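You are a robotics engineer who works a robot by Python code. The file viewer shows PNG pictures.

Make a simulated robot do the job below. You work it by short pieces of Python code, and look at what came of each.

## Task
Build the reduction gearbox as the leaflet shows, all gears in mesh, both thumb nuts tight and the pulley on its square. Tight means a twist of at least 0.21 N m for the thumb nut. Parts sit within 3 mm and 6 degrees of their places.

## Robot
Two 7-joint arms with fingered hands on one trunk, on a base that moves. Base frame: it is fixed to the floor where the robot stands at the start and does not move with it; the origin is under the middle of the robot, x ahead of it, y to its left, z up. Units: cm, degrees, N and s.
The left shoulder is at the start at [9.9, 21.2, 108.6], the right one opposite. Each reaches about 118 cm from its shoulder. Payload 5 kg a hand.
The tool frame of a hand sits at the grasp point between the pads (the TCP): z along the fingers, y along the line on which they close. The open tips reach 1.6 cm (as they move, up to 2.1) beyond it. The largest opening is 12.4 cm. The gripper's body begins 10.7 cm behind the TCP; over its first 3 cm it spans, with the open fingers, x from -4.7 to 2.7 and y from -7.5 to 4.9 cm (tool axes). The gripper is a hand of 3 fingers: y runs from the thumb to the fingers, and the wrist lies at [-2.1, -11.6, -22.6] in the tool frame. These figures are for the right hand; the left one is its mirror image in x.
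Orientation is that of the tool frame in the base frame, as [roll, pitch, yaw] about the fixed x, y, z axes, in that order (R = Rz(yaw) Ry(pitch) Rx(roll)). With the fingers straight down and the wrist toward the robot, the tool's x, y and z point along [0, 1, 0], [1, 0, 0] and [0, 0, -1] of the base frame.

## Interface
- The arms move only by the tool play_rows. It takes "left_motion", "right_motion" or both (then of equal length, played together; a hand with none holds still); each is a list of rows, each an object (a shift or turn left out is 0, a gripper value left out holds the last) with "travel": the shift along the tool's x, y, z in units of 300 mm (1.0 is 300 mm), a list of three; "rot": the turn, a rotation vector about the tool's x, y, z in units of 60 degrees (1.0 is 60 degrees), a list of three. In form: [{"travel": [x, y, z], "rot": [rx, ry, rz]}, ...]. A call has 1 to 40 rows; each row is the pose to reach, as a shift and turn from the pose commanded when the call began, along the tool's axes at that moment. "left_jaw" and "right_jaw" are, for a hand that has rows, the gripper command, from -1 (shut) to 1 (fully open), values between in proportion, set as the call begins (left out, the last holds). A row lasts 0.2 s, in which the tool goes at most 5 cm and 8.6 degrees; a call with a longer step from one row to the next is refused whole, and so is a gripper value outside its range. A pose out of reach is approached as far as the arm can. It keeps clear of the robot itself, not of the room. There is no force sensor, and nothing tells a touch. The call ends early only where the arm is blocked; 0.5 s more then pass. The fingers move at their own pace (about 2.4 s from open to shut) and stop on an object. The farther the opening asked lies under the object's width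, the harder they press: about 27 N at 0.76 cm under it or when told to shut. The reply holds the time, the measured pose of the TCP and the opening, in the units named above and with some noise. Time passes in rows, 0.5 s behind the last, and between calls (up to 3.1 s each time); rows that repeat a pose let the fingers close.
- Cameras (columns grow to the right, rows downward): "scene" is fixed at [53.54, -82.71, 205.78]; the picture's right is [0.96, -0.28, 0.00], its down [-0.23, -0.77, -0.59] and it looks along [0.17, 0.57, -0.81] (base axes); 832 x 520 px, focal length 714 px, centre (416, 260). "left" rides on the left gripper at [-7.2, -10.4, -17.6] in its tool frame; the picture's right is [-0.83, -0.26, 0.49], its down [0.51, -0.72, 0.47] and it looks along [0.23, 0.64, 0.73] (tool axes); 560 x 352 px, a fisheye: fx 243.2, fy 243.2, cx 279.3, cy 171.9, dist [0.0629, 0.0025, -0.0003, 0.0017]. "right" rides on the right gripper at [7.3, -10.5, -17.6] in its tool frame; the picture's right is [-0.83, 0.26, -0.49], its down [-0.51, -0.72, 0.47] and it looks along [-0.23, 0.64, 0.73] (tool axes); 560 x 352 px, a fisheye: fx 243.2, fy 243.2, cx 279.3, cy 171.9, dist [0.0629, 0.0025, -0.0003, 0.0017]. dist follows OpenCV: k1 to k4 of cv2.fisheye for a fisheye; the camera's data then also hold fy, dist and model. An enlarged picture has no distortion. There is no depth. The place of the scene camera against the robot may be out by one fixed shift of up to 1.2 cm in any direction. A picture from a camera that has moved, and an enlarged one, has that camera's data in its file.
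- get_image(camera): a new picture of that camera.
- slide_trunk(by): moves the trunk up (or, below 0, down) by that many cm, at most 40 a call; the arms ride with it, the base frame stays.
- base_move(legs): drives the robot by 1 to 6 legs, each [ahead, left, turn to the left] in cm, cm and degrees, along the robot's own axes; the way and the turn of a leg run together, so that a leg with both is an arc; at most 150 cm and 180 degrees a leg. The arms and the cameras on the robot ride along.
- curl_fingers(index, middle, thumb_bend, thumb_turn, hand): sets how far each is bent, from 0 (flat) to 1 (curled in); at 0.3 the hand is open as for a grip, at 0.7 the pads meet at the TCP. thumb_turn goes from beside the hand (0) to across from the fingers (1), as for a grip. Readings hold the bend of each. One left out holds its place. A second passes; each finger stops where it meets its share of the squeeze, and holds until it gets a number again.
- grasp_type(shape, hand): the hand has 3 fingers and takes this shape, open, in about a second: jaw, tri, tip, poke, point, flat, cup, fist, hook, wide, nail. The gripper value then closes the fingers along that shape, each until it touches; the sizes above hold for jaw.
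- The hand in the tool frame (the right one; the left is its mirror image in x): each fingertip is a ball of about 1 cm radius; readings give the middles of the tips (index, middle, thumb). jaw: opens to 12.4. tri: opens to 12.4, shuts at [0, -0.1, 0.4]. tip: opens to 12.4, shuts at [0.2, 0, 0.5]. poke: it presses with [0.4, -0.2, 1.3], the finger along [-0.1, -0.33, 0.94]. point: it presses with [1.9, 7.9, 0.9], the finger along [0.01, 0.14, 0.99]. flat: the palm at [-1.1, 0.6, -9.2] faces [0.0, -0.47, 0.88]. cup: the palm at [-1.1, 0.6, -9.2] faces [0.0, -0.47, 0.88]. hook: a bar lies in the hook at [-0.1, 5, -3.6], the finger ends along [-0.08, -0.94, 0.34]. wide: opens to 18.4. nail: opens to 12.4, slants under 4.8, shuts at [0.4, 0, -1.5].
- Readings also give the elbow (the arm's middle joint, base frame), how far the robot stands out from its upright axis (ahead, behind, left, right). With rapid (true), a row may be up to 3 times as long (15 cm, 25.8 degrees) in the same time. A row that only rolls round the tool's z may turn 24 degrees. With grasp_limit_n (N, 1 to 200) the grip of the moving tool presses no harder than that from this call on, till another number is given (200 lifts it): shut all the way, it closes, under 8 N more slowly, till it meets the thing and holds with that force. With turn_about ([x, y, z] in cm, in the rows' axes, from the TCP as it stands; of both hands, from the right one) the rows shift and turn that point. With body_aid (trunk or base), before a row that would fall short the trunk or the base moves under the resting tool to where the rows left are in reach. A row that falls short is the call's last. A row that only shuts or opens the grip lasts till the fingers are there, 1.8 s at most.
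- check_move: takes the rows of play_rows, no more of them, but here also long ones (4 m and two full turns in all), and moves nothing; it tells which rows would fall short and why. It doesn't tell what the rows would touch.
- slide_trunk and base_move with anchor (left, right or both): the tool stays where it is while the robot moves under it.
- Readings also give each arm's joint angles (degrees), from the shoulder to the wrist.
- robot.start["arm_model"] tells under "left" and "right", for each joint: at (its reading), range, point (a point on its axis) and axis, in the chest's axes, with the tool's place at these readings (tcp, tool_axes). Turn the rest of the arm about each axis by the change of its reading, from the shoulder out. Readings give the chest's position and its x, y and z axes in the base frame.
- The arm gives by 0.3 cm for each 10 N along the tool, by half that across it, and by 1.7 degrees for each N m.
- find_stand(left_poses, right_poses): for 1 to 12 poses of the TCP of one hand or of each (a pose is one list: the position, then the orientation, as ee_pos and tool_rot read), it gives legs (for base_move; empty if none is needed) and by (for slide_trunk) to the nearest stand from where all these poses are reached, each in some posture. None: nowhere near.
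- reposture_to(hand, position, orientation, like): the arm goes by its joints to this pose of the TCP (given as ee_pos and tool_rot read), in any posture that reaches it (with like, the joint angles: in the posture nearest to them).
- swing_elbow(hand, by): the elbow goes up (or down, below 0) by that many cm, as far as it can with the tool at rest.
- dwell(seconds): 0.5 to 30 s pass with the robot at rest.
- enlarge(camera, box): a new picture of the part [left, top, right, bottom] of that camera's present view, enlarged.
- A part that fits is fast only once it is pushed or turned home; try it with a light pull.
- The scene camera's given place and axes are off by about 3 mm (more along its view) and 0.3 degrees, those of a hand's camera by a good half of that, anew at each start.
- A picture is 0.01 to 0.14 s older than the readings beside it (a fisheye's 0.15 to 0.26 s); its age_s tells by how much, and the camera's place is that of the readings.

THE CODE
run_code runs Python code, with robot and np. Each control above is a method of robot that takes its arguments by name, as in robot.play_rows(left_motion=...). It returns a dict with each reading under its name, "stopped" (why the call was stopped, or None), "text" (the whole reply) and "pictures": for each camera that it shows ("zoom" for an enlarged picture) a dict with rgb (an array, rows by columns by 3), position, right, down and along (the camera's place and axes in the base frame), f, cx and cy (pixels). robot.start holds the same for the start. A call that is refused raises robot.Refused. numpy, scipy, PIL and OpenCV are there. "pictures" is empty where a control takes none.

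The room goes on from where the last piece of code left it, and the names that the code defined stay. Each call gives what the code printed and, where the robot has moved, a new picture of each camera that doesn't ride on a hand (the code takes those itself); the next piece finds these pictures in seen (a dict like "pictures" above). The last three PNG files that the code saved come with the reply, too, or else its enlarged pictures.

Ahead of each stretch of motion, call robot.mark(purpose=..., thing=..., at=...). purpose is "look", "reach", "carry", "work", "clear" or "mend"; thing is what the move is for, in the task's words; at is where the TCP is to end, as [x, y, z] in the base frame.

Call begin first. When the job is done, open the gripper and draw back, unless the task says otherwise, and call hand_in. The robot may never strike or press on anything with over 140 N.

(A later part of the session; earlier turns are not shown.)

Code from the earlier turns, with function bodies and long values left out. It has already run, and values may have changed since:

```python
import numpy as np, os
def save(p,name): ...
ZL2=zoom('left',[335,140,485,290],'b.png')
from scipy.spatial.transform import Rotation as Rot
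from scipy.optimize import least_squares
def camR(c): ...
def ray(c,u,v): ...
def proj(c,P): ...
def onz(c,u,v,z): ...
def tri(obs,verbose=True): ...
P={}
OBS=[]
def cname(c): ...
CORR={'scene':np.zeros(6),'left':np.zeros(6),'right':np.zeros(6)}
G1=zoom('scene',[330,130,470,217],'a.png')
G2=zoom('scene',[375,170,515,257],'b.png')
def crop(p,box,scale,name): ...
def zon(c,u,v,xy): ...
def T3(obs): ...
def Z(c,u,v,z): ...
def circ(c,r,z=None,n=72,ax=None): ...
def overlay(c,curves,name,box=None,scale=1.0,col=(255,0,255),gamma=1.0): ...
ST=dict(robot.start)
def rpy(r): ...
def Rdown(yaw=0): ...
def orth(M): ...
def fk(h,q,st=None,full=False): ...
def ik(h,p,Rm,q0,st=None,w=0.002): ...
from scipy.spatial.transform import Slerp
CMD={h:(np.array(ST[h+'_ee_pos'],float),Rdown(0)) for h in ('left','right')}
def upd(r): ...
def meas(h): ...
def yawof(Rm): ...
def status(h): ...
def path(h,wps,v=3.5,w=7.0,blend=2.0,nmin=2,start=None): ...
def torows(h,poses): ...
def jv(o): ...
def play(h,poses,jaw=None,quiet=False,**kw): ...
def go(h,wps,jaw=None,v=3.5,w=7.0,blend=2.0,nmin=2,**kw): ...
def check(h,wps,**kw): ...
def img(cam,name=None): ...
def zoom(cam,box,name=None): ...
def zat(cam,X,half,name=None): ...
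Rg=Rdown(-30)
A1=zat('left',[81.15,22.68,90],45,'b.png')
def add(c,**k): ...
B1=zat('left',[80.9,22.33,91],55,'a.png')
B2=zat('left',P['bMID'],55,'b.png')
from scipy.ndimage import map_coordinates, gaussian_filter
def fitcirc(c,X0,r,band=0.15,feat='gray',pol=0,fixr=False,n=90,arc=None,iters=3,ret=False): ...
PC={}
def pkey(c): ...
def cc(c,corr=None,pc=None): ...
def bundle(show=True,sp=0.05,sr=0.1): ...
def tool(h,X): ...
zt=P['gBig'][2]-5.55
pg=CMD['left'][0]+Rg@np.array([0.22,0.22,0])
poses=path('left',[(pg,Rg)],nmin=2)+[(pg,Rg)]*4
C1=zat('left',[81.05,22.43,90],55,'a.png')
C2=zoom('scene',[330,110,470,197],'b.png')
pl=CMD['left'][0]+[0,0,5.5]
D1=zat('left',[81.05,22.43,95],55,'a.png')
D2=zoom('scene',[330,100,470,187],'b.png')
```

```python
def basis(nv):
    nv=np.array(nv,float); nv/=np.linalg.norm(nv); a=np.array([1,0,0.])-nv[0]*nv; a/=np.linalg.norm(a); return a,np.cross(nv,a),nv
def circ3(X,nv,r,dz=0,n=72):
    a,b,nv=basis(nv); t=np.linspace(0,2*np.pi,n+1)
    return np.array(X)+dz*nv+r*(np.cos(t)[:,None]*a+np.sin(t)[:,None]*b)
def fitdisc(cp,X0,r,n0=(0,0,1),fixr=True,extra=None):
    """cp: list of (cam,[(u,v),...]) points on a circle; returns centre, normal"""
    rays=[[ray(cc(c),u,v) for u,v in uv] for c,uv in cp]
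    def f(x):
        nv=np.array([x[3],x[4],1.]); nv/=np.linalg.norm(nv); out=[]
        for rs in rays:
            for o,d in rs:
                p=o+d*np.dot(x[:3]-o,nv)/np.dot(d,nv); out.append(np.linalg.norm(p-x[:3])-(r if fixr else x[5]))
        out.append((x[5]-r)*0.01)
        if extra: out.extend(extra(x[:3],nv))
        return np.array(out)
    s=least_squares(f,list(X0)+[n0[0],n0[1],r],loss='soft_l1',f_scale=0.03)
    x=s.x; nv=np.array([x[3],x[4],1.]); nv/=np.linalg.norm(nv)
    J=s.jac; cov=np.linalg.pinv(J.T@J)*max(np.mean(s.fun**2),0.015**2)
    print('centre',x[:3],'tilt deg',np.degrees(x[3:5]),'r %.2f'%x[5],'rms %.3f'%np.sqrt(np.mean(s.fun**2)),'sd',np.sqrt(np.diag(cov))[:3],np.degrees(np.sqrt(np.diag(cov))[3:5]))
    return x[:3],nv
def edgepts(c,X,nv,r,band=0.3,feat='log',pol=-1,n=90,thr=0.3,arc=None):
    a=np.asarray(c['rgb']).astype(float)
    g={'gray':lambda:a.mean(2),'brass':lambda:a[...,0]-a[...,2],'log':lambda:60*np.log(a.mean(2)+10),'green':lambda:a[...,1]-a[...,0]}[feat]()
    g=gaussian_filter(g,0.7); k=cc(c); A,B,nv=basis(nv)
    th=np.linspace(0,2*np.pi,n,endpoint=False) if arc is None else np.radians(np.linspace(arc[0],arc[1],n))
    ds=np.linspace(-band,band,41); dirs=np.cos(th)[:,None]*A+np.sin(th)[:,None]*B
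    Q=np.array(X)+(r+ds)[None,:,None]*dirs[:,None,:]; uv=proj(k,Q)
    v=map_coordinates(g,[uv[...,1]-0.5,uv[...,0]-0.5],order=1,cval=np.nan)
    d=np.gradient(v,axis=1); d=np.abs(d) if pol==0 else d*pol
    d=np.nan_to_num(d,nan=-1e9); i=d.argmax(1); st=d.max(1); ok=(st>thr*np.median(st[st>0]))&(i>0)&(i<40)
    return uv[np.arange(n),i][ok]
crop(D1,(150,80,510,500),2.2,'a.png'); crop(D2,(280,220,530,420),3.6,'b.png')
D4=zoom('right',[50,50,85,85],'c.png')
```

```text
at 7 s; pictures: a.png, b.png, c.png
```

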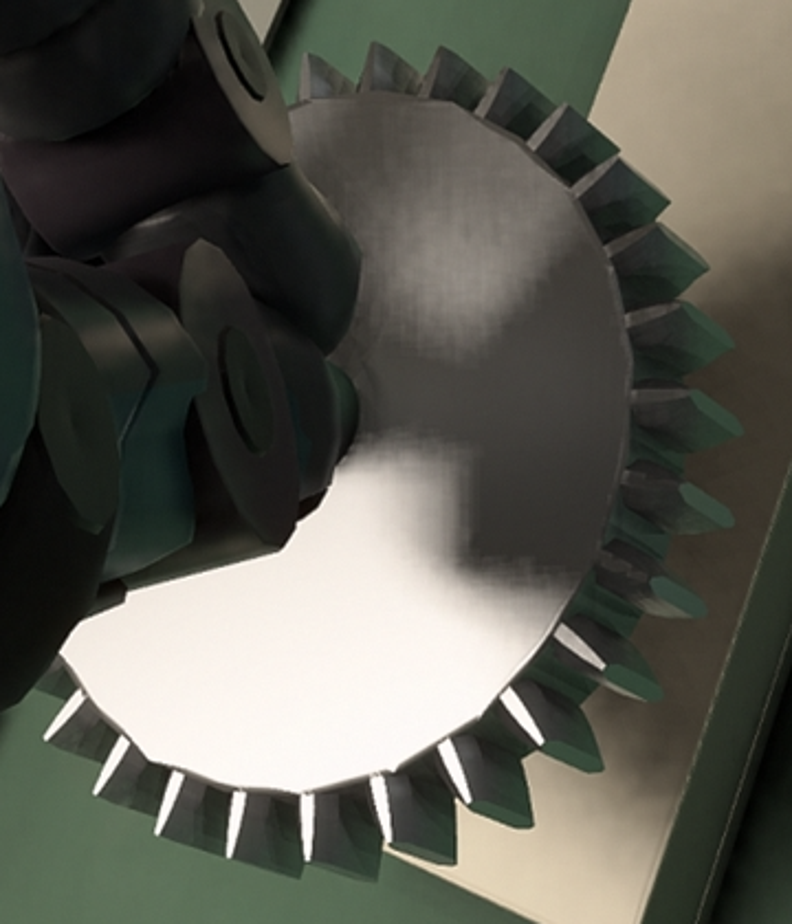

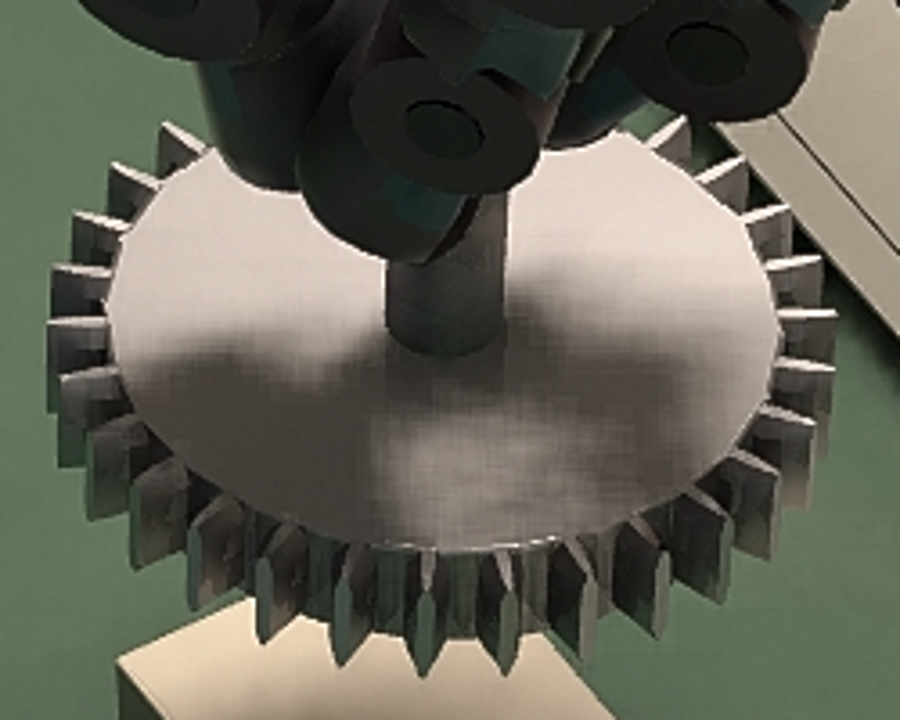

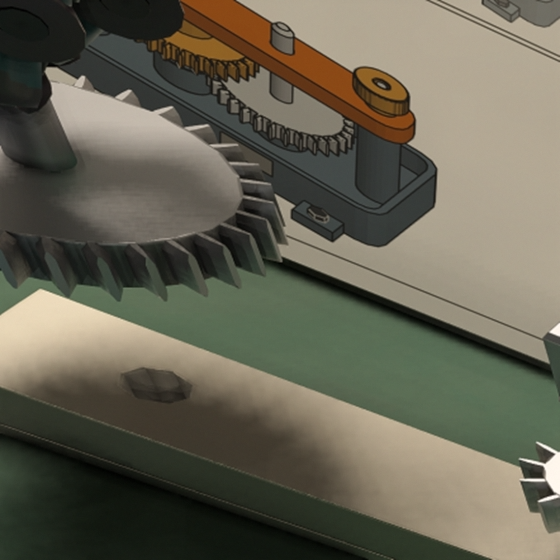

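```python
def uncrop(pts,o,s): return [(o[0]+u/s,o[1]+v/s) for u,v in pts]
def fitgear(cp,X0,r,N,fixr=False,tilt=True,zfix=None,verbose=True):
    """cp: list of (cam, tips px). returns centre, normal, phase (deg from base x), r"""
    cs=[(cc(c),np.array(uv,float)) for c,uv in cp]
    def model(x):
        nv=np.array([x[3],x[4],1.]) if tilt else np.array([0,0,1.])
        a,b,nv=basis(nv); t=np.radians(x[5])+2*np.pi*np.arange(N)/N
        return x[:3]+(r if fixr else x[6])*(np.cos(t)[:,None]*a+np.sin(t)[:,None]*b)
    def f(x):
        M=model(x); out=[]
        for k,uv in cs:
            q=proj(k,M); d=uv[:,None]-q[None]; j=np.linalg.norm(d,axis=2).argmin(1); out.extend(d[np.arange(len(uv)),j].ravel())
        out+= [(x[6]-r)*0.1, x[3]*(1 if tilt else 100),x[4]*(1 if tilt else 100)]
        out.append(0 if zfix is None else (x[2]-zfix)*200)
        return np.array(out)
    Xs,nv=X0,(0,0,1)
    if len(cp)>1 and tilt: Xs,nv=fitdisc(cp,X0,r)
    best=None
    for ph in np.linspace(0,360/N,6,endpoint=False):
        s=least_squares(f,list(Xs)+[nv[0],nv[1],ph,r],loss='soft_l1',f_scale=1.5)
        if best is None or s.cost<best.cost: best=s
    x=best.x; nv=np.array([x[3],x[4],1.]); nv/=np.linalg.norm(nv)
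    if verbose: print('N',N,'centre',x[:3],'tilt',np.degrees(x[3:5]),'phase %.1f'%(x[5]%(360/N)),'r %.3f'%x[6],'rms px %.2f'%np.sqrt(np.mean(best.fun[:-4]**2)))
    return x[:3],nv,x[5]%(360/N),x[6]
t1=uncrop([(305,54),(373,42),(441,47),(505,68),(566,103),(619,155),(660,223),(686,303),(694,393),(684,484),(654,579),(603,668),(541,744),(467,802),(388,842),(309,860),(230,857),(158,834),(96,793),(46,740)],(150,80),2.2)
t2=uncrop([(165,122),(113,162),(74,212),(53,267),(48,322),(61,377),(89,434),(133,487),(193,528),(264,562),(343,583),(427,590),(509,588),(589,572),(661,549),(726,517),(777,473),(815,423),(834,369),(837,313),(823,258),(792,205),(746,158),(687,115)],(280,220),3.6)
for N in (29,30,31): Xg,ng,ph,rr=fitgear([(D1,t1),(D2,t2)],[81.2,22.5,94.2],3.98,N)
Xg,ng,ph,rr=fitgear([(D1,t1),(D2,t2)],[81.2,22.5,94.2],3.98,30)
print(tool('left',Xg),meas('left')[1].T@ng)
fitgear([(D1,t1)],Xg,rr,30,fixr=True);fitgear([(D2,t2)],Xg,rr,30,fixr=True)
```

```text
centre [81.13 22.45 94.16] tilt deg [3.48 2.05] r 3.98 rms 0.021 sd [0.01 0.01 0.01] [0.16 0.16]
N 29 centre [81.06 22.41 94.04] tilt [5.31 2.97] phase 4.7 r 3.943 rms px 2.87
centre [81.13 22.45 94.16] tilt deg [3.48 2.05] r 3.98 rms 0.021 sd [0.01 0.01 0.01] [0.16 0.16]
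N 30 centre [81.14 22.46 94.15] tilt [3.68 1.87] phase 11.6 r 3.977 rms px 0.62
centre [81.13 22.45 94.16] tilt deg [3.48 2.05] r 3.98 rms 0.021 sd [0.01 0.01 0.01] [0.16 0.16]
N 31 centre [81.21 22.51 94.27] tilt [1.95 0.65] phase 6.5 r 4.006 rms px 2.67
centre [81.13 22.45 94.16] tilt deg [3.48 2.05] r 3.98 rms 0.021 sd [0.01 0.01 0.01] [0.16 0.16]
N 30 centre [81.14 22.46 94.15] tilt [3.68 1.87] phase 11.6 r 3.977 rms px 0.62
[0.32 0.1  3.54] [ 0.06  0.04 -1.  ]
N 30 centre [81.12 22.45 94.16] tilt [3.98 1.83] phase 11.6 r 3.977 rms px 0.70
N 30 centre [81.15 22.5  94.1 ] tilt [3.61 2.04] phase 11.7 r 3.977 rms px 0.47
at 7 s; pictures: none, as the robot has not moved
```

```python
def align(n,m=(0,0,1)):
    n=np.array(n,float);m=np.array(m,float); ax=np.cross(n,m); s=np.linalg.norm(ax)
    return np.eye(3) if s<1e-9 else Rot.from_rotvec(ax/s*np.arctan2(s,np.dot(n,m))).as_matrix()
def Rz(a): return Rot.from_euler('z',a,degrees=True).as_matrix()
def posefor(h,X,n,Xt,dyaw=0):
    """commanded pose that takes the held point X (normal n) to Xt, upright, turned by dyaw"""
    pc,Rc=CMD[h]; D=Rz(dyaw)@align(n)
    return np.array(Xt)+D@(pc-np.array(X)),D@Rc
tg=posefor('left',Xg,ng,[P['bOUT'][0],P['bOUT'][1],94.0])
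r=go('left',[tg],v=3.2)
E1=zat('left',[P['bOUT'][0],P['bOUT'][1],94],55,'a.png')
E2=zat('scene',[P['bOUT'][0],P['bOUT'][1],92],44,'b.png')
E3=zat('right',[P['bOUT'][0],P['bOUT'][1],91],24,'c.png')
```

```text
left t 9.5 pos [68.88  2.63 97.73] yaw -29.8 err [-0.03 -0.01  0.02] rot err [ 0.15 -0.03  0.24] open 0.01 stopped None
   q [100.3, 30.2, -43.5, 121.7, 53.6, -101.6, 35.3] tips [[-0.81, 0.06, 0.39], [1.63, 0.25, 0.37], [0.25, -0.48, 0.17]]
at 10 s; pictures: scene, a.png, b.png, c.png
```

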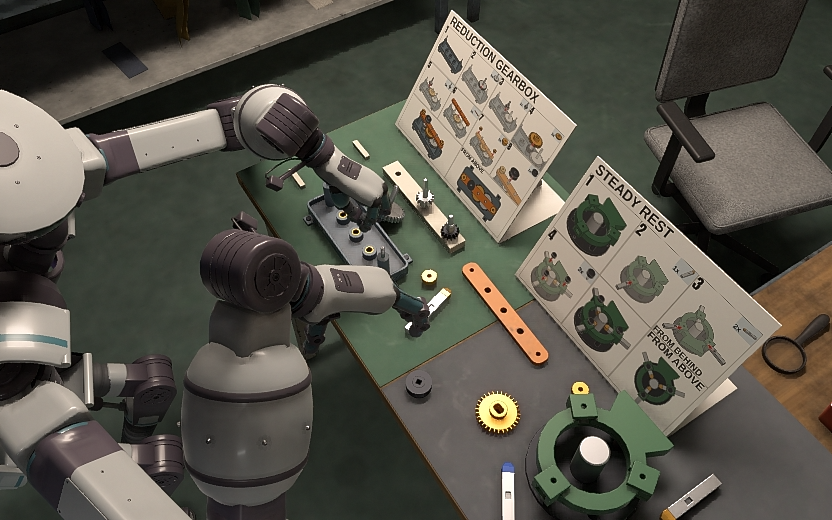

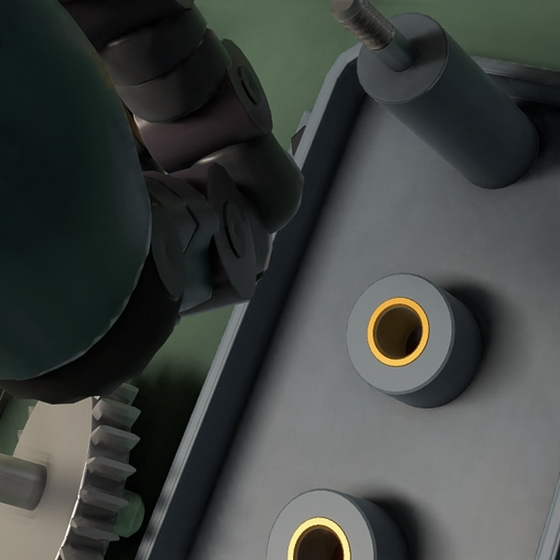

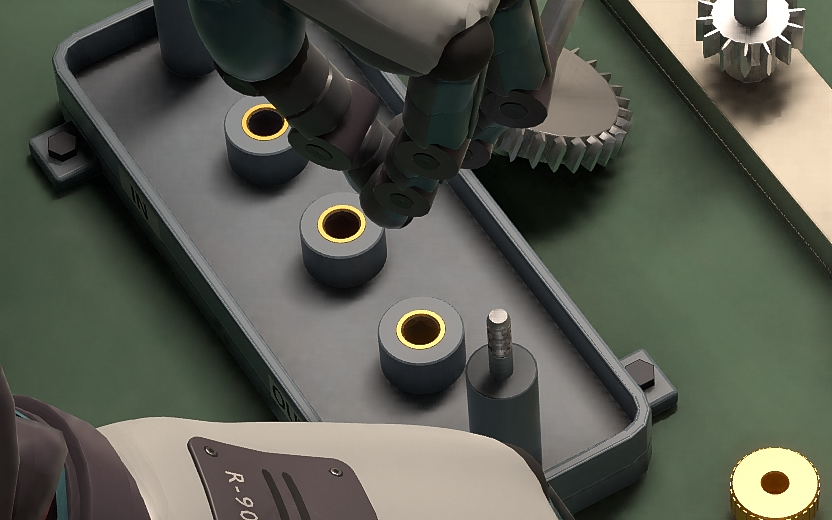

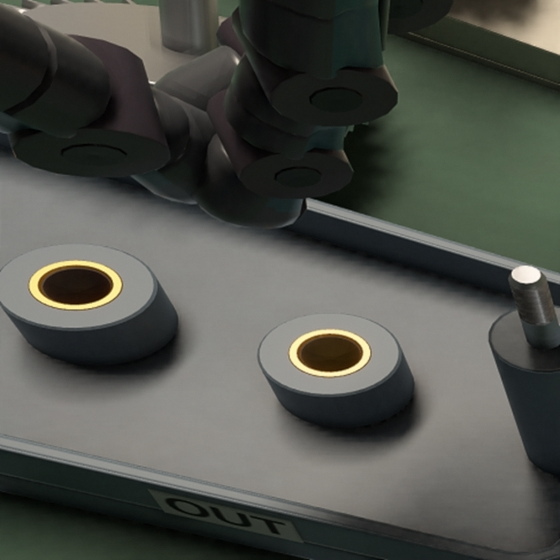

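```python
E0=img('left','a.png')
E1b=zat('left',[76,11,87],55,'b.png')
E3b=zat('right',[76,11,88],26,'c.png')
```

```text
at 10 s; pictures: a.png, b.png, c.png
```

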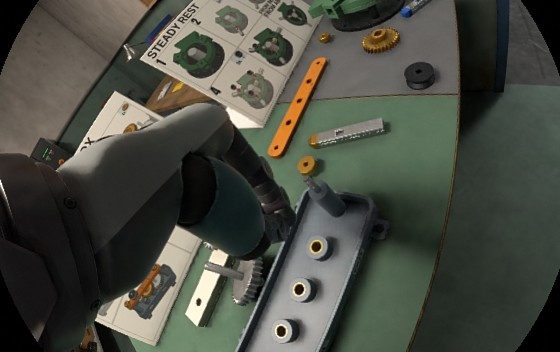

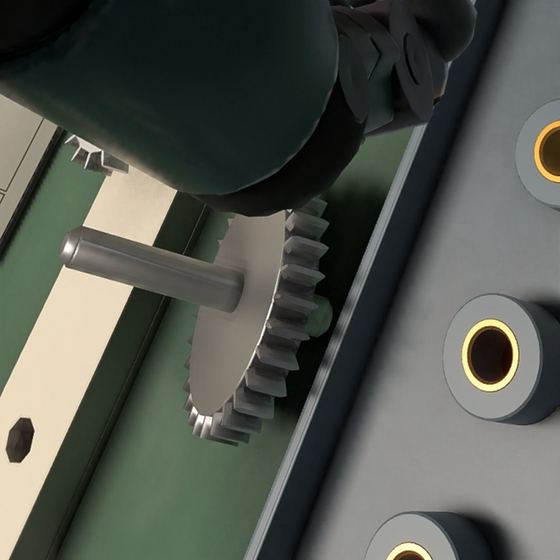

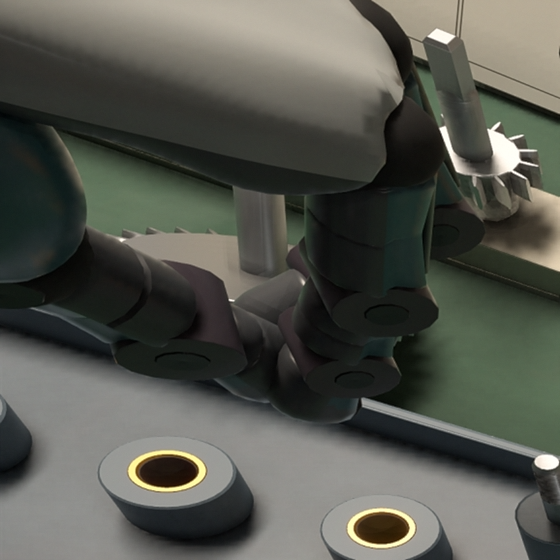

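```python
E2b=zat('scene',[77,12,88],44)
print(proj(cc(E2b),[77,12,88]))
overlay(E2b,[],'a.png',(300,120,560,360),3.4,gamma=0.7)
overlay(E1b,[],'b.png',(40,180,360,460),2.8,gamma=0.7)
Xb=T3([(E1b,236,290),(E3b,265,267)])
```

```text
[416.23 260.17]
[76.16 12.88 88.14] [0.06 0.06]
at 10 s; pictures: a.png, b.png
```

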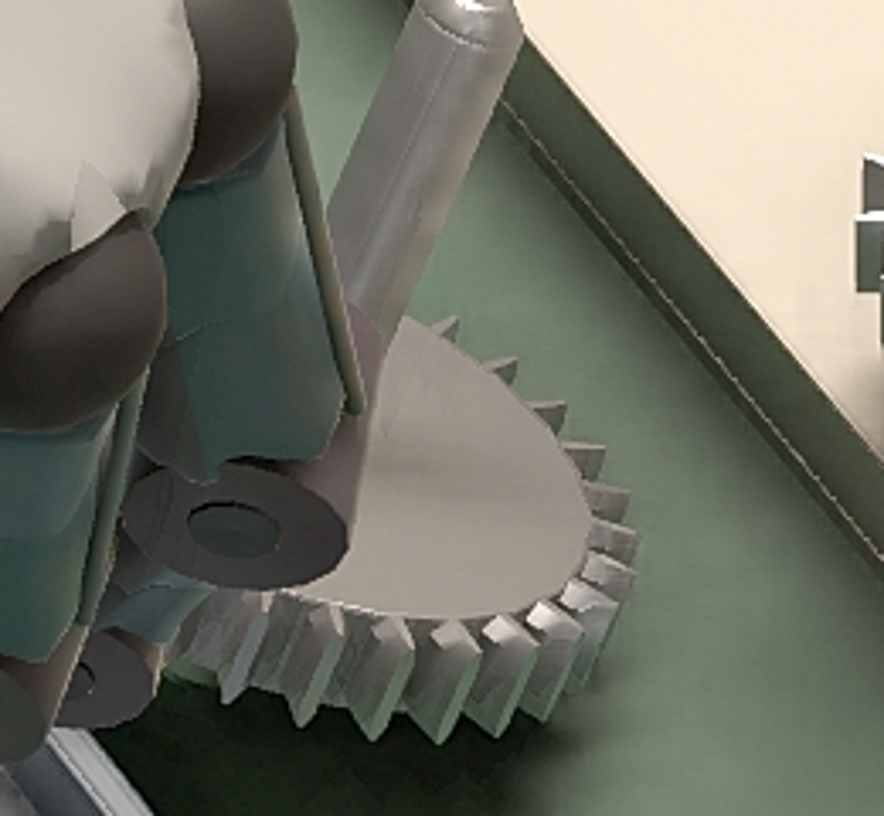

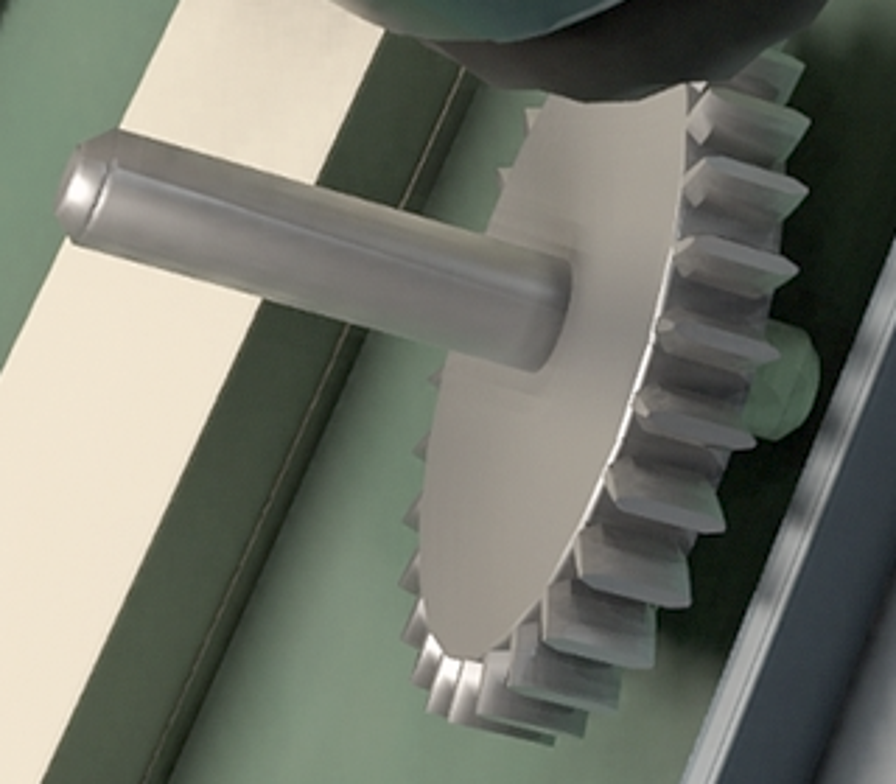

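```python
t2=uncrop([(458,317),(517,358),(566,402),(605,447),(629,491),(640,534),(636,573),(618,606),(584,632),(538,646),(480,652),(413,649),(341,635),(267,612)],(300,120),3.4)
t1=uncrop([(527,108),(498,170),(428,379),(414,452),(403,520),(399,583),(402,638),(412,681),(427,710),(449,721),(477,713),(508,685),(545,637),(581,575),(617,500),(650,420),(676,338),(692,263),(703,195),(704,138)],(40,180),2.8)
top=T3([(E1b,40+72/2.8,180+186/2.8),(E2b,300+468/3.4,120-2/3.4)])
n0=(top-Xb)/np.linalg.norm(top-Xb); print(n0,np.linalg.norm(top-Xb))
def fitgear2(cp,X0,n0,r,N,pts=()):
    cs=[(cc(c),np.array(uv,float)) for c,uv in cp]
    def f(x):
        a,b,nv=basis([x[3],x[4],1.]); t=np.radians(x[5])+2*np.pi*np.arange(N)/N
        M=x[:3]+r*(np.cos(t)[:,None]*a+np.sin(t)[:,None]*b); out=[]
        for k,uv in cs:
            q=proj(k,M); d=uv[:,None]-q[None]; j=np.linalg.norm(d,axis=2).argmin(1); out.extend(d[np.arange(len(uv)),j].ravel())
        for c,u,v,hh in pts: out.extend(2*(proj(cc(c),x[:3]+hh*nv)-[u,v]))
        return np.array(out)
    best=None
    for ph in np.linspace(0,360/N,6,endpoint=False):
        s=least_squares(f,list(X0)+[n0[0]/n0[2],n0[1]/n0[2],ph],loss='soft_l1',f_scale=1.5)
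        if best is None or s.cost<best.cost: best=s
    x=best.x; nv=basis([x[3],x[4],1.])[2]
    print('centre',x[:3],'n',np.round(nv,3).tolist(),'tilt %.1f az %.1f'%(np.degrees(np.arccos(nv[2])),np.degrees(np.arctan2(nv[1],nv[0]))),'phase %.1f'%(x[5]%(360/N)),'rms %.2f'%np.sqrt(np.mean(best.fun**2)))
    return x[:3],nv,x[5]%(360/N)
Xf,nf,ph=fitgear2([(E1b,t1),(E2b,t2)],Xb,n0,3.977,30,[(E1b,40+72/2.8,180+186/2.8,5.55)])
cv=[circ3(Xf,nf,3.98),circ3(Xf,nf,3.98,-1.4),circ3(Xf,nf,0.6,0),circ3(Xf,nf,0.6,5.3),circ3(Xf,nf,0.6,-3.2),circ3(Xf,nf,0.35,-3.5)]
overlay(E1b,cv,'a.png',(40,180,360,460),2.8,gamma=0.7)
overlay(E2b,cv,'b.png',(300,100,560,360),3.2,gamma=0.7)
# housing rim and rack corners
print('rack',Z(D1,463,526,85.3),Z(D2,313,403,87.0),Z(G2,445,497,85.3),Z(G2,538,420,87.0), 'hole',Z(D2,405,439,87.0))
print('rim', T3([(E1b,428,125),(E3,305,200)]))
```

```text
[78.49 14.05 92.92] [0.02 0.02]
[0.43 0.21 0.88] 5.450487229834595
centre [76.14 12.97 87.98] n [0.441, 0.204, 0.874] tilt 29.1 az 24.9 phase 10.0 rms 2.01
rack [78.23 25.21 85.3 ] [78.28 25.45 87.  ] [85.74 -0.5  85.3 ] [89.45  0.58 87.  ] hole [81.12 22.68 87.  ]
[71.41  4.59 91.65] [0.29 0.29]
rim [71.41  4.59 91.65]
at 10 s; pictures: a.png, b.png
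```

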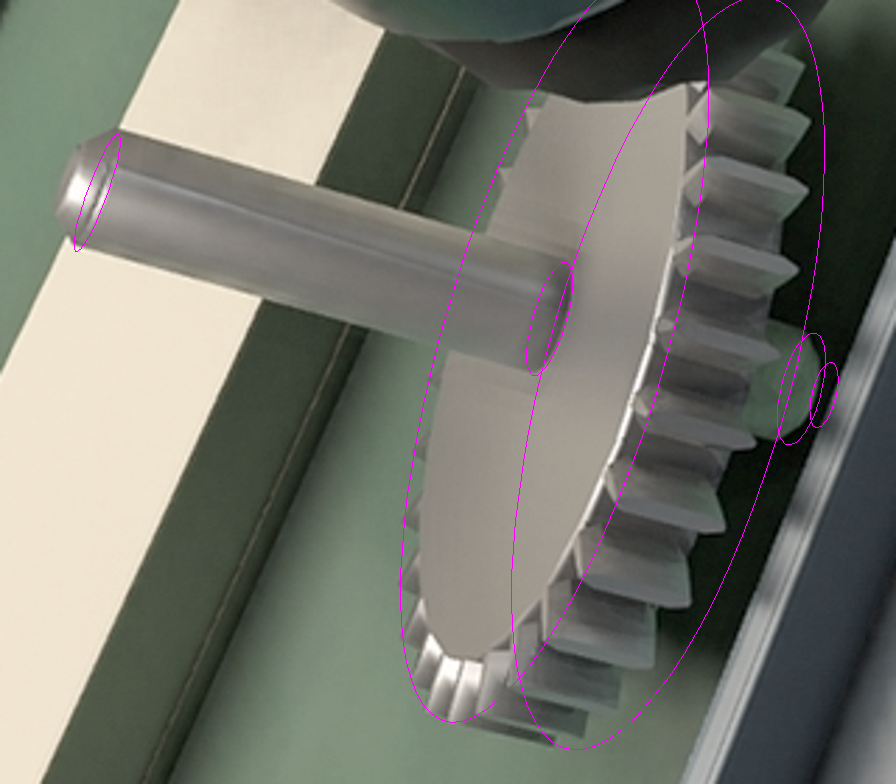

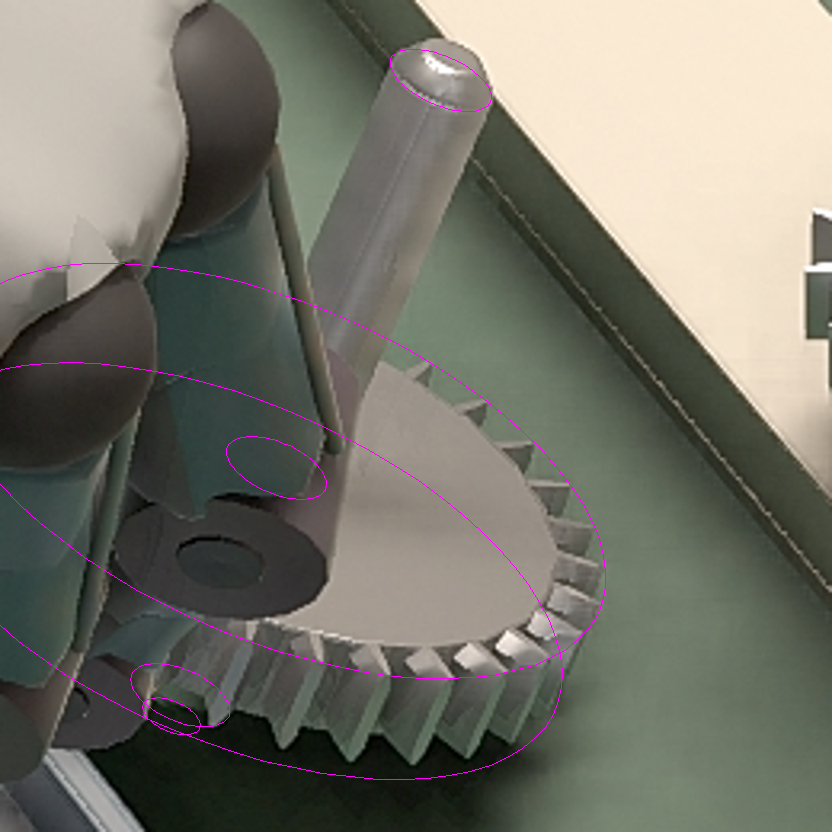

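```python
ax=(P['bOUT']-P['bIN']); ax[2]=0; ax/=np.linalg.norm(ax); nh=np.array([-ax[1],ax[0],0]); print(ax,nh,np.degrees(np.arctan2(nh[1],nh[0])))
def lat(p): return np.dot(p-P['bMID'],nh)
for z in (87.5,88,88.3,88.6):
    print(z,'near wall outer/inner B2',lat(Z(B2,540,400,z)),lat(Z(B2,506,400,z)),'E3',lat(Z(E3,200,488,z)),lat(Z(E3,200,472,z)),'far wall E1b',lat(Z(E1b,290,450,z)),lat(Z(E1b,305,450,z)),'E3',lat(Z(E3,440,232,z)),lat(Z(E3,440,245,z)))
Xm=Xf-0.6*nf
def grasp_tilt(yaw,res):
    d=np.array([np.cos(np.radians(yaw)),np.sin(np.radians(yaw)),0]); y=d-np.dot(d,nf)*nf; y/=np.linalg.norm(y)
    zs=[Rot.from_rotvec(y*np.radians(s*res)).apply(-nf) for s in (1,-1)]; z=min(zs,key=lambda a:a[2])
    Rm=np.stack([np.cross(y,z),y,z],1); return Xm-Rm@np.array([0.25,0,0.3]),Rm
for yaw in (-65,-75,-85):
    for res in (8,11,14):
        p,Rm=grasp_tilt(yaw,res)
        tips=[p+Rm@np.array(t) for t in ([-0.8,5.8,0.45],[1.55,5.8,0.5],[0,-6,0.3])]
        print(yaw,res,'sq top',Rm.T@(P['gSq']-p),'tip z',[round(t[2],2) for t in tips],'lat',[round(lat(t),2) for t in tips], ik('left',p,Rm,ST['left_joint angles'])[0].round())
```

```text
[ 0.28 -0.96  0.  ] [0.96 0.28 0.  ] 16.044957262728325
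87.5 near wall outer/inner B2 -5.358082974938033 -4.891729487771496 E3 -4.8038416055113995 -4.339721156855781 far wall E1b 5.278103078263971 4.788806323482299 E3 5.570000756292788 5.097245664525878
88 near wall outer/inner B2 -5.1705883193237705 -4.714610471914598 E3 -5.022478232438443 -4.56304202811585 far wall E1b 4.908394186325453 4.4281886626953995 E3 5.246663695597246 4.778679995321344
88.3 near wall outer/inner B2 -5.0580915259552155 -4.608339062400461 E3 -5.153660208594656 -4.6970345508718845 far wall E1b 4.6865688511623524 4.211818066223269 E3 5.052661459179923 4.587540593798643
88.6 near wall outer/inner B2 -4.9455947325866605 -4.502067652886323 E3 -5.2848421847508815 -4.831027073627931 far wall E1b 4.464743515999239 3.995447469751137 E3 4.8586592227626 4.396401192275928
-65 8 sq top [ 3.96  4.34 -9.6 ] tip z [np.float64(87.69), np.float64(86.8), np.float64(87.56)] lat [np.float64(8.72), np.float64(10.86), np.float64(7.68)] [  88.   29.  -26.   90.   85. -100.  -15.]
-65 11 sq top [ 4.47  4.34 -9.39] tip z [np.float64(87.64), np.float64(86.86), np.float64(87.54)] lat [np.float64(8.7), np.float64(10.9), np.float64(7.67)] [ 88.  30. -27.  92.  84. -98. -15.]
-65 14 sq top [ 4.98  4.34 -9.16] tip z [np.float64(87.58), np.float64(86.92), np.float64(87.53)] lat [np.float64(8.7), np.float64(10.93), np.float64(7.67)] [ 88.  31. -28.  94.  83. -97. -16.]
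-75 8 sq top [ 4.59  3.93 -9.51] tip z [np.float64(88.11), np.float64(87.24), np.float64(87.11)] lat [np.float64(7.93), np.float64(10.11), np.float64(8.47)] [  88.   27.  -24.   87.   88. -102.  -23.]
-75 11 sq top [ 5.1   3.93 -9.27] tip z [np.float64(88.06), np.float64(87.3), np.float64(87.1)] lat [np.float64(7.92), np.float64(10.14), np.float64(8.47)] [  87.   28.  -25.   89.   87. -101.  -24.]
-75 14 sq top [ 5.59  3.93 -9.  ] tip z [np.float64(88.01), np.float64(87.36), np.float64(87.09)] lat [np.float64(7.91), np.float64(10.17), np.float64(8.46)] [ 87.  29. -26.  91.  86. -99. -25.]
-85 8 sq top [ 5.16  3.44 -9.43] tip z [np.float64(88.52), np.float64(87.68), np.float64(86.67)] lat [np.float64(7.15), np.float64(9.31), np.float64(9.29)] [  88.   25.  -22.   84.   91. -105.  -31.]
-85 11 sq top [ 5.66  3.44 -9.16] tip z [np.float64(88.47), np.float64(87.74), np.float64(86.65)] lat [np.float64(7.14), np.float64(9.34), np.float64(9.28)] [  87.   26.  -23.   86.   90. -104.  -32.]
-85 14 sq top [ 6.15  3.44 -8.87] tip z [np.float64(88.41), np.float64(87.81), np.float64(86.64)] lat [np.float64(7.13), np.float64(9.37), np.float64(9.28)] [  87.   27.  -23.   88.   89. -102.  -33.]
at 10 s; pictures: none, as the robot has not moved
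```

```python
pg,Rg=grasp_tilt(-75,8)
pre=pg-Rg[:,2]*7.5
mid=Slerp([0,1],Rot.from_matrix([CMD['left'][1],Rg]))([0.7]).as_matrix()[0]
robot.mark(purpose='mend',thing='large output gear that slipped out of the fingers',at=pg.tolist())
wps=[(np.array([76.0,11.5,100.0]),mid),(pg-Rg[:,2]*10,Rg),(pre,Rg)]
check('left',wps)
r=go('left',wps,jaw=jv(10.0))
F1=zat('left',Xf,60,'a.png')
F2=zat('scene',Xf+[2,0,5],60,'b.png')
F3=zat('right',Xf+[2,0,5],36,'c.png')
```

```text
every row is in reach
left fingertips at the last pose, as now bent (base frame): [[77.3, 13.9, 94.8], [79.5, 14.3, 93.9], [78.1, 14.7, 94.6]]
left t 12.1 pos [77.99 14.16 94.78] yaw -72.7 err [-0.14  0.04 -0.04] rot err [ 0.02  0.18 -0.04] open 10.06 stopped None
   q [97.5, 29.9, -30.4, 81.4, 95.5, -101.6, -22.5] tips [[-0.76, 5.85, 0.49], [1.48, 6.03, 0.56], [0.02, -6.06, 0.36]]
at 12 s; pictures: scene, a.png, b.png, c.png
```

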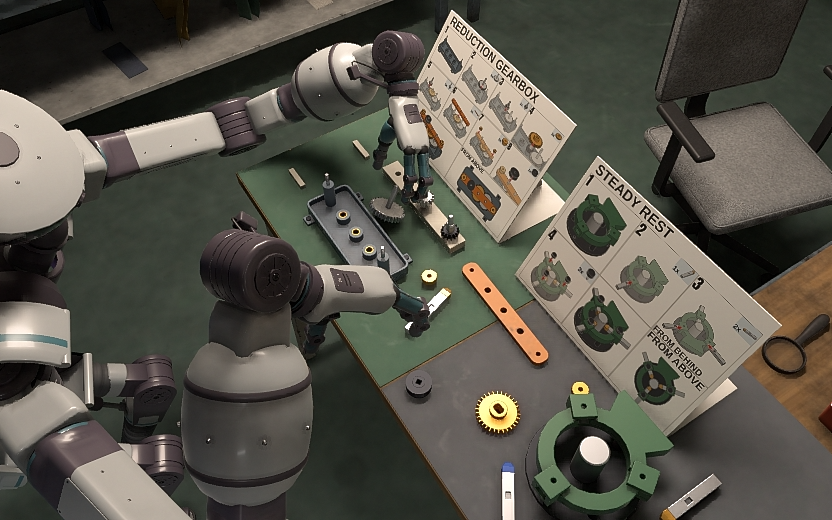

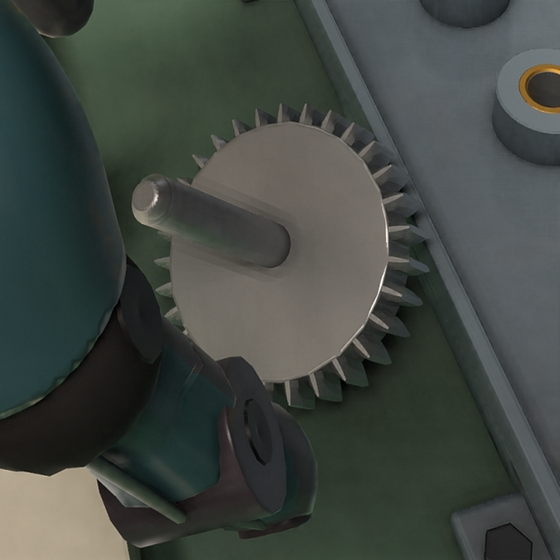

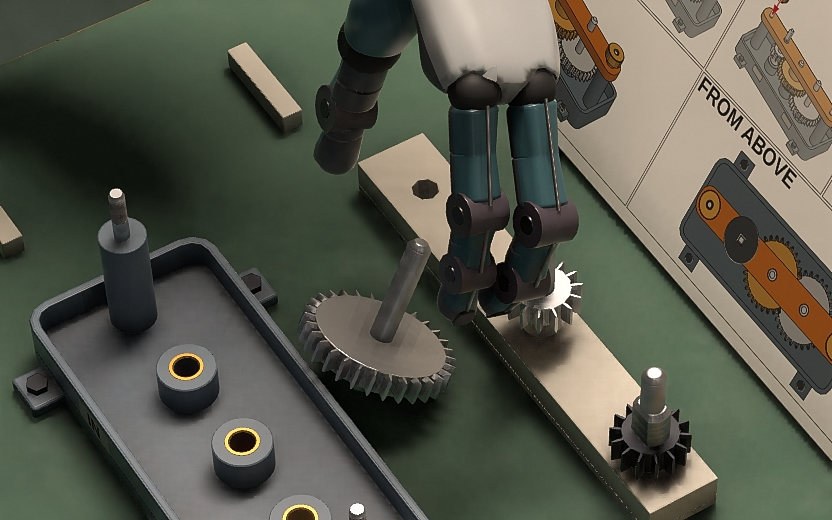

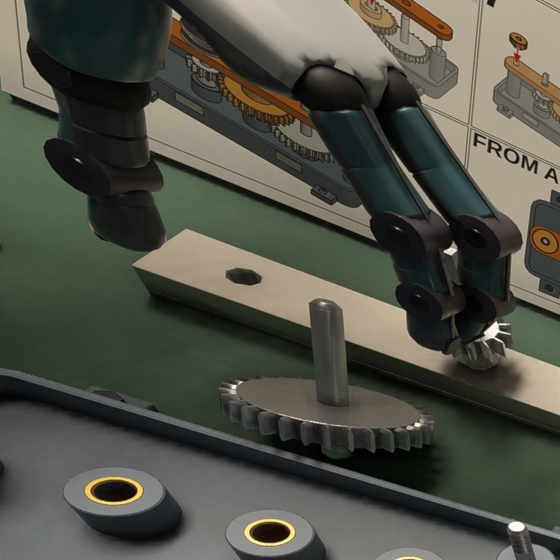

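```python
t1=[(179,180),(192,156),(211,135),(233,119),(256,108),(281,103),(306,103),(331,110),(355,123),(376,141),(393,165),(405,194),(411,226),(412,259),(406,293),(393,326),(375,356)]
overlay(F1,[circ3(Xf,nf,3.98),circ3(Xf,nf,0.6),circ3(Xf,nf,0.35,5.55)],'a.png',(110,80,450,430),2.6,gamma=0.8)
overlay(F2,[circ3(Xf,nf,3.98),circ3(Xf,nf,0.6),circ3(Xf,nf,0.35,5.55)],'b.png',(280,220,480,420),4,gamma=0.8)
```

```text
at 12 s; pictures: a.png, b.png
```

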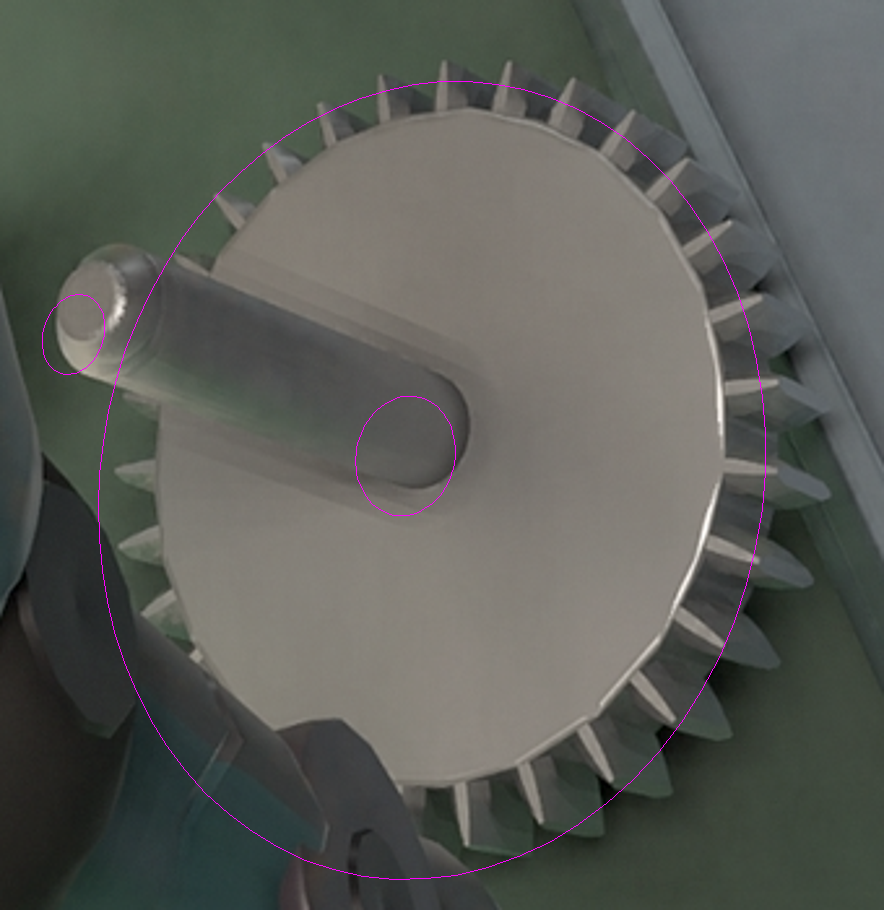

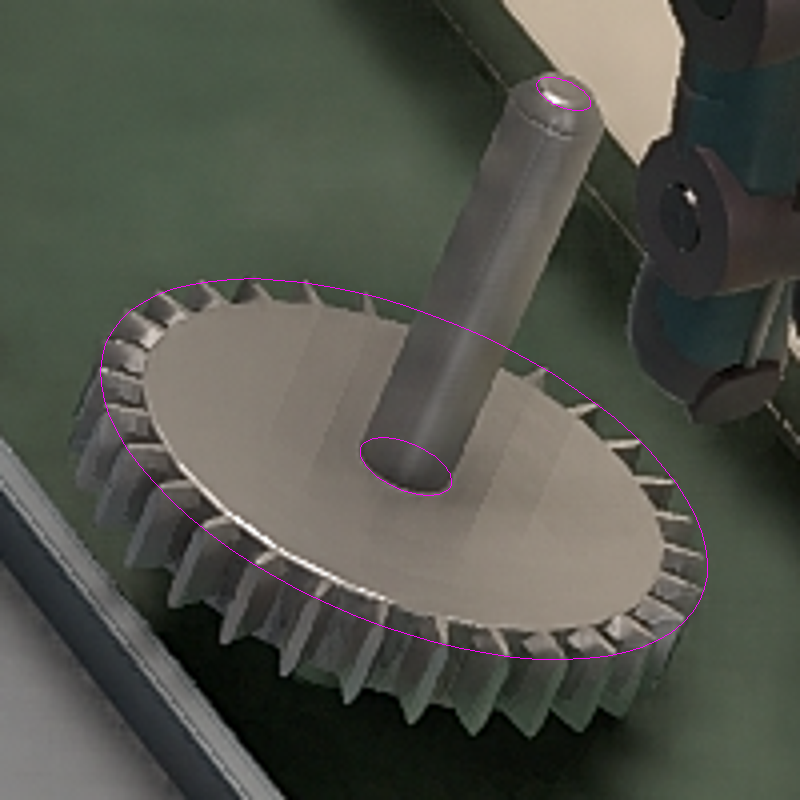

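```python
def addbush(c,keys=('bIN','bMID','bOUT'),sig=0.6):
    a=np.asarray(c['rgb']).astype(float); H,W=a.shape[:2]
    m=((a[...,0]-a[...,2])>60)&(a[...,0]>110)
    for k in keys:
        q=proj(cc(c),circ(P[k],0.9))
        if q.min()<3 or q[:,0].max()>W-3 or q[:,1].max()>H-3: continue
        # coarse search
        best=(0,None); ring=circ(P[k],0.76,n=40)
        for dx in np.arange(-0.5,0.51,0.05):
            for dy in np.arange(-0.5,0.51,0.05):
                uv=proj(cc_cache(c),ring+[dx,dy,0]).astype(int); uv[:,0]=uv[:,0].clip(0,W-1); uv[:,1]=uv[:,1].clip(0,H-1)
                s=m[uv[:,1],uv[:,0]].mean()
                if s>best[0]: best=(s,P[k]+[dx,dy,0])
        if best[0]<0.6: print(k,'not seen',best[0]); continue
        X,rr,ni=fitcirc(c,best[1],0.84,0.12,'brass',-1)
        uv=proj(cc(c),X); print(k,'off',X-P[k],round(rr,3),ni)
        if ni>50: OBS.append((c,k,uv[0],uv[1],sig))
_cc={}
def cc_cache(c):
    key=(id(c),tuple(CORR[cname(c)]))
    if key not in _cc: _cc[key]=cc(c)
    return _cc[key]
F4=zat('left',P['bMID'],60,'a.png')
for c in (E1,E1b,E3,E3b,F2,F3,F4): addbush(c)
add(F1,fTop=(110+87/2.6,80+300/2.6)); add(F2,fTop=(280+564/4,220+93/4)); add(E2b,fTop=(300+441/3.2,100+60/3.2)); add(E1b,fTop=(40+72/2.8,180+186/2.8))
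add(F2,sIN=(116,194),gBlk=(654,374),sOUT=(357,510)); add(E3,sOUT=(525,274))
bundle()
```

```text
bOUT off [-0.15  0.06  0.  ] 0.843 90
bMID off [-0.16  0.05  0.  ] 0.856 89
bMID off [-0.07 -0.03  0.  ] 0.851 90
bOUT off [-0.07 -0.    0.  ] 0.858 90
bMID off [-0.07 -0.04  0.  ] 0.857 90
bOUT not seen 0.5853658536585366
bIN off [-0.   -0.02  0.  ] 0.85 85
bMID off [-0.01 -0.01  0.  ] 0.86 89
bIN off [-0.05 -0.11  0.  ] 0.845 84
bMID off [-0.06 -0.09  0.  ] 0.854 84
bIN off [-0.05  0.07  0.  ] 0.84 90
bMID off [-0.08  0.11  0.  ] 0.839 88
bOUT off [-0.09  0.16  0.  ] 0.84 87
{'scene': array([ 0.14,  0.61,  0.36, -0.37,  0.18,  0.24]), 'left': array([-0.02,  0.04, -0.19,  0.16,  0.07, -0.09]), 'right': array([ 0.  ,  0.11,  0.08, -0.09,  0.01, -0.01])} rms 0.4407764635592212 cost 29.951518892431693
(np.float64(50.36), np.float64(-26.11), np.float64(137.17)) [-0.   -0.01 -0.    0.02 -0.02  0.02]
(np.float64(50.36), np.float64(-26.09), np.float64(137.16)) [ 0.02  0.    0.   -0.    0.    0.02]
(np.float64(50.4), np.float64(-26.16), np.float64(137.21)) [-0.02  0.02  0.02 -0.06  0.02 -0.05]
(np.float64(54.98), np.float64(0.95), np.float64(114.27)) [-0.01 -0.02  0.03  0.07 -0.    0.05]
(np.float64(67.6), np.float64(20.95), np.float64(109.81)) [-0.03  0.05 -0.01 -0.03  0.03 -0.03]
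(np.float64(67.96), np.float64(21.51), np.float64(116.41)) [ 0.04  0.01 -0.01 -0.06  0.03  0.1 ]
(np.float64(70.49), np.float64(19.67), np.float64(129.01)) [ 0.01 -0.02 -0.01  0.04  0.03 -0.11]
(np.float64(73.82), np.float64(25.29), np.float64(112.92)) [-0.01 -0.01 -0.02  0.04 -0.06 -0.05]
bIN [66.43 13.63 88.26] [('s', 0.3), ('l', 0.1), ('r', 0.6), ('l', 0.5), ('l', 0.2), ('s', 0.3), ('r', 0.2), ('l', 0.7)]
bMID [67.94  8.35 88.22] [('s', 0.3), ('l', 0.4), ('r', 0.4), ('l', 0.3), ('l', 0.1), ('l', 0.2), ('r', 0.2), ('r', 0.4), ('s', 0.4), ('r', 0.1), ('l', 0.5)]
bOUT [69.45  3.08 88.21] [('s', 0.3), ('l', 0.3), ('r', 0.4), ('l', 0.6), ('l', 0.3), ('l', 0.4), ('r', 0.3), ('l', 0.9)]
brass [ 82.67 -36.83  87.56] [('s', 0.3), ('r', 0.4), ('r', 1.1)]
fTop [78.45 13.92 93.11] [('l', 0.4), ('s', 1.4), ('s', 0.8), ('l', 0.6)]
gBig [81.06 22.49 94.38] [('s', 0.1), ('l', 0.5), ('r', 1.3), ('l', 0.2)]
gBlk [86.66  2.75 93.31] [('s', 0.8), ('l', 0.2), ('r', 0.6), ('l', 0.3), ('l', 0.4), ('s', 0.2)]
gSq [84.03 11.89 95.35] [('s', 0.8), ('l', 0.1), ('r', 1.0), ('l', 1.7), ('l', 1.4)]
h1 [88.36 -6.48 86.37] [('s', 0.6), ('r', 0.4), ('r', 0.5), ('l', 0.3), ('l', 0.7), ('l', 0.7)]
h2 [ 89.77 -12.    86.35] [('s', 0.1), ('r', 0.1), ('r', 0.1), ('l', 0.6)]
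h3 [ 91.13 -17.33  86.36] [('s', 0.1), ('r', 0.3), ('r', 0.4), ('l', 0.2)]
h4 [ 92.48 -22.64  86.35] [('s', 0.3), ('r', 0.2), ('r', 0.2), ('l', 0.5)]
h5 [ 93.92 -28.16  86.32] [('s', 0.4), ('s', 0.3), ('r', 0.3), ('r', 0.3), ('l', 1.1)]
leaf2c [96.62 -9.66 85.35] [('s', 0.5), ('r', 1.0), ('l', 1.4)]
leafc [96.29 -1.23 85.52] [('s', 0.7), ('l', 2.0), ('r', 0.7)]
nut1 [79.51 -5.84 87.11] [('s', 0.2), ('s', 0.3), ('r', 0.2), ('r', 0.3), ('l', 1.3), ('l', 0.2)]
nut2 [ 98.22 -37.38  87.13] [('s', 0.2), ('r', 1.3), ('r', 0.2), ('l', 1.0)]
pulley [ 70.73 -27.59  87.03] [('s', 0.1), ('r', 0.4), ('r', 0.7)]
rackc [85.72 -0.59 85.28] [('s', 0.2), ('r', 0.3)]
sIN [64.87 19.09 95.48] [('s', 0.6), ('l', 0.2), ('r', 0.3), ('s', 0.9)]
sOUT [71.   -2.39 95.43] [('s', 0.4), ('l', 0.4), ('r', 0.0), ('l', 0.3), ('s', 1.3), ('r', 0.6)]
at 12 s; pictures: a.png
```

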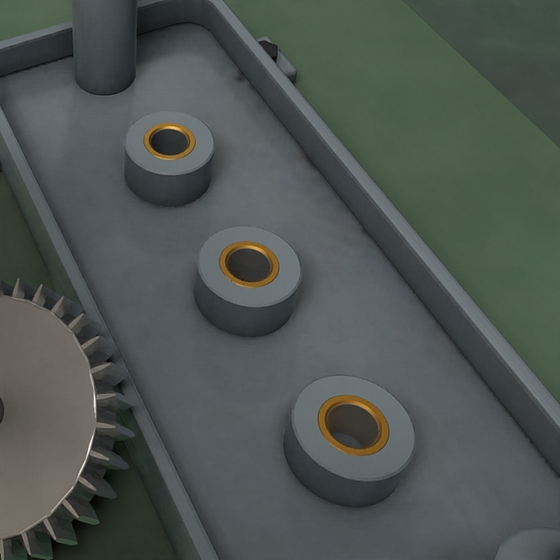

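```python
t1=uncrop([(176,256),(216,195),(264,143),(320,102),(381,75),(444,61),(510,61),(573,78),(634,112),(687,160),(731,222),(761,297),(777,382),(777,470),(758,562),(722,645),(673,721),(610,780),(540,823),(467,848),(115,471),(119,546),(141,617)],(110,80),2.6)
t2=uncrop([(545,369),(597,404),(639,442),(673,481),(692,519),(703,555),(364,292),(305,281),(252,277),(203,280),(160,292),(124,313),(103,369),(108,407),(128,447),(161,487),(204,527),(256,564),(316,597),(383,621),(445,643),(507,654),(565,658),(615,654)],(280,220),4)
Xf,nf,ph=fitgear2([(F1,t1),(F2,t2)],Xf+[0,-0.1,0.2],nf,3.977,30,[(F1,110+87/2.6,80+300/2.6,5.55),(F2,280+564/4,220+93/4,5.55)])
Xm=Xf-0.6*nf
pg,Rg=grasp_tilt(-75,9.5)
print(pg,Rg.T@(P['gSq']-pg))
r=go('left',[(pg-Rg[:,2]*4,Rg),(pg,Rg)],v=2.0)
F5=zat('left',Xf,75,'a.png')
F6=zat('scene',Xf+[2,0,4],50,'b.png')
F7=zat('right',Xf+[2,0,3],30,'c.png')
```

```text
centre [76.01 12.79 88.23] n [0.447, 0.198, 0.873] tilt 29.2 az 23.9 phase 9.9 rms 0.88
[75.61 12.66 88.07] [ 5.02  3.69 -9.27]
left t 13.9 pos [75.53 12.89 88.04] yaw -72.8 err [-0.08  0.23 -0.03] rot err [-0.09 -0.    0.08] open 10.06 stopped None
   q [90.6, 31.8, -31.5, 87.7, 93.3, -96.6, -23.6] tips [[-0.76, 5.85, 0.49], [1.48, 6.03, 0.56], [0.02, -6.06, 0.36]]
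at 14 s; pictures: scene, a.png, b.png, c.png
```

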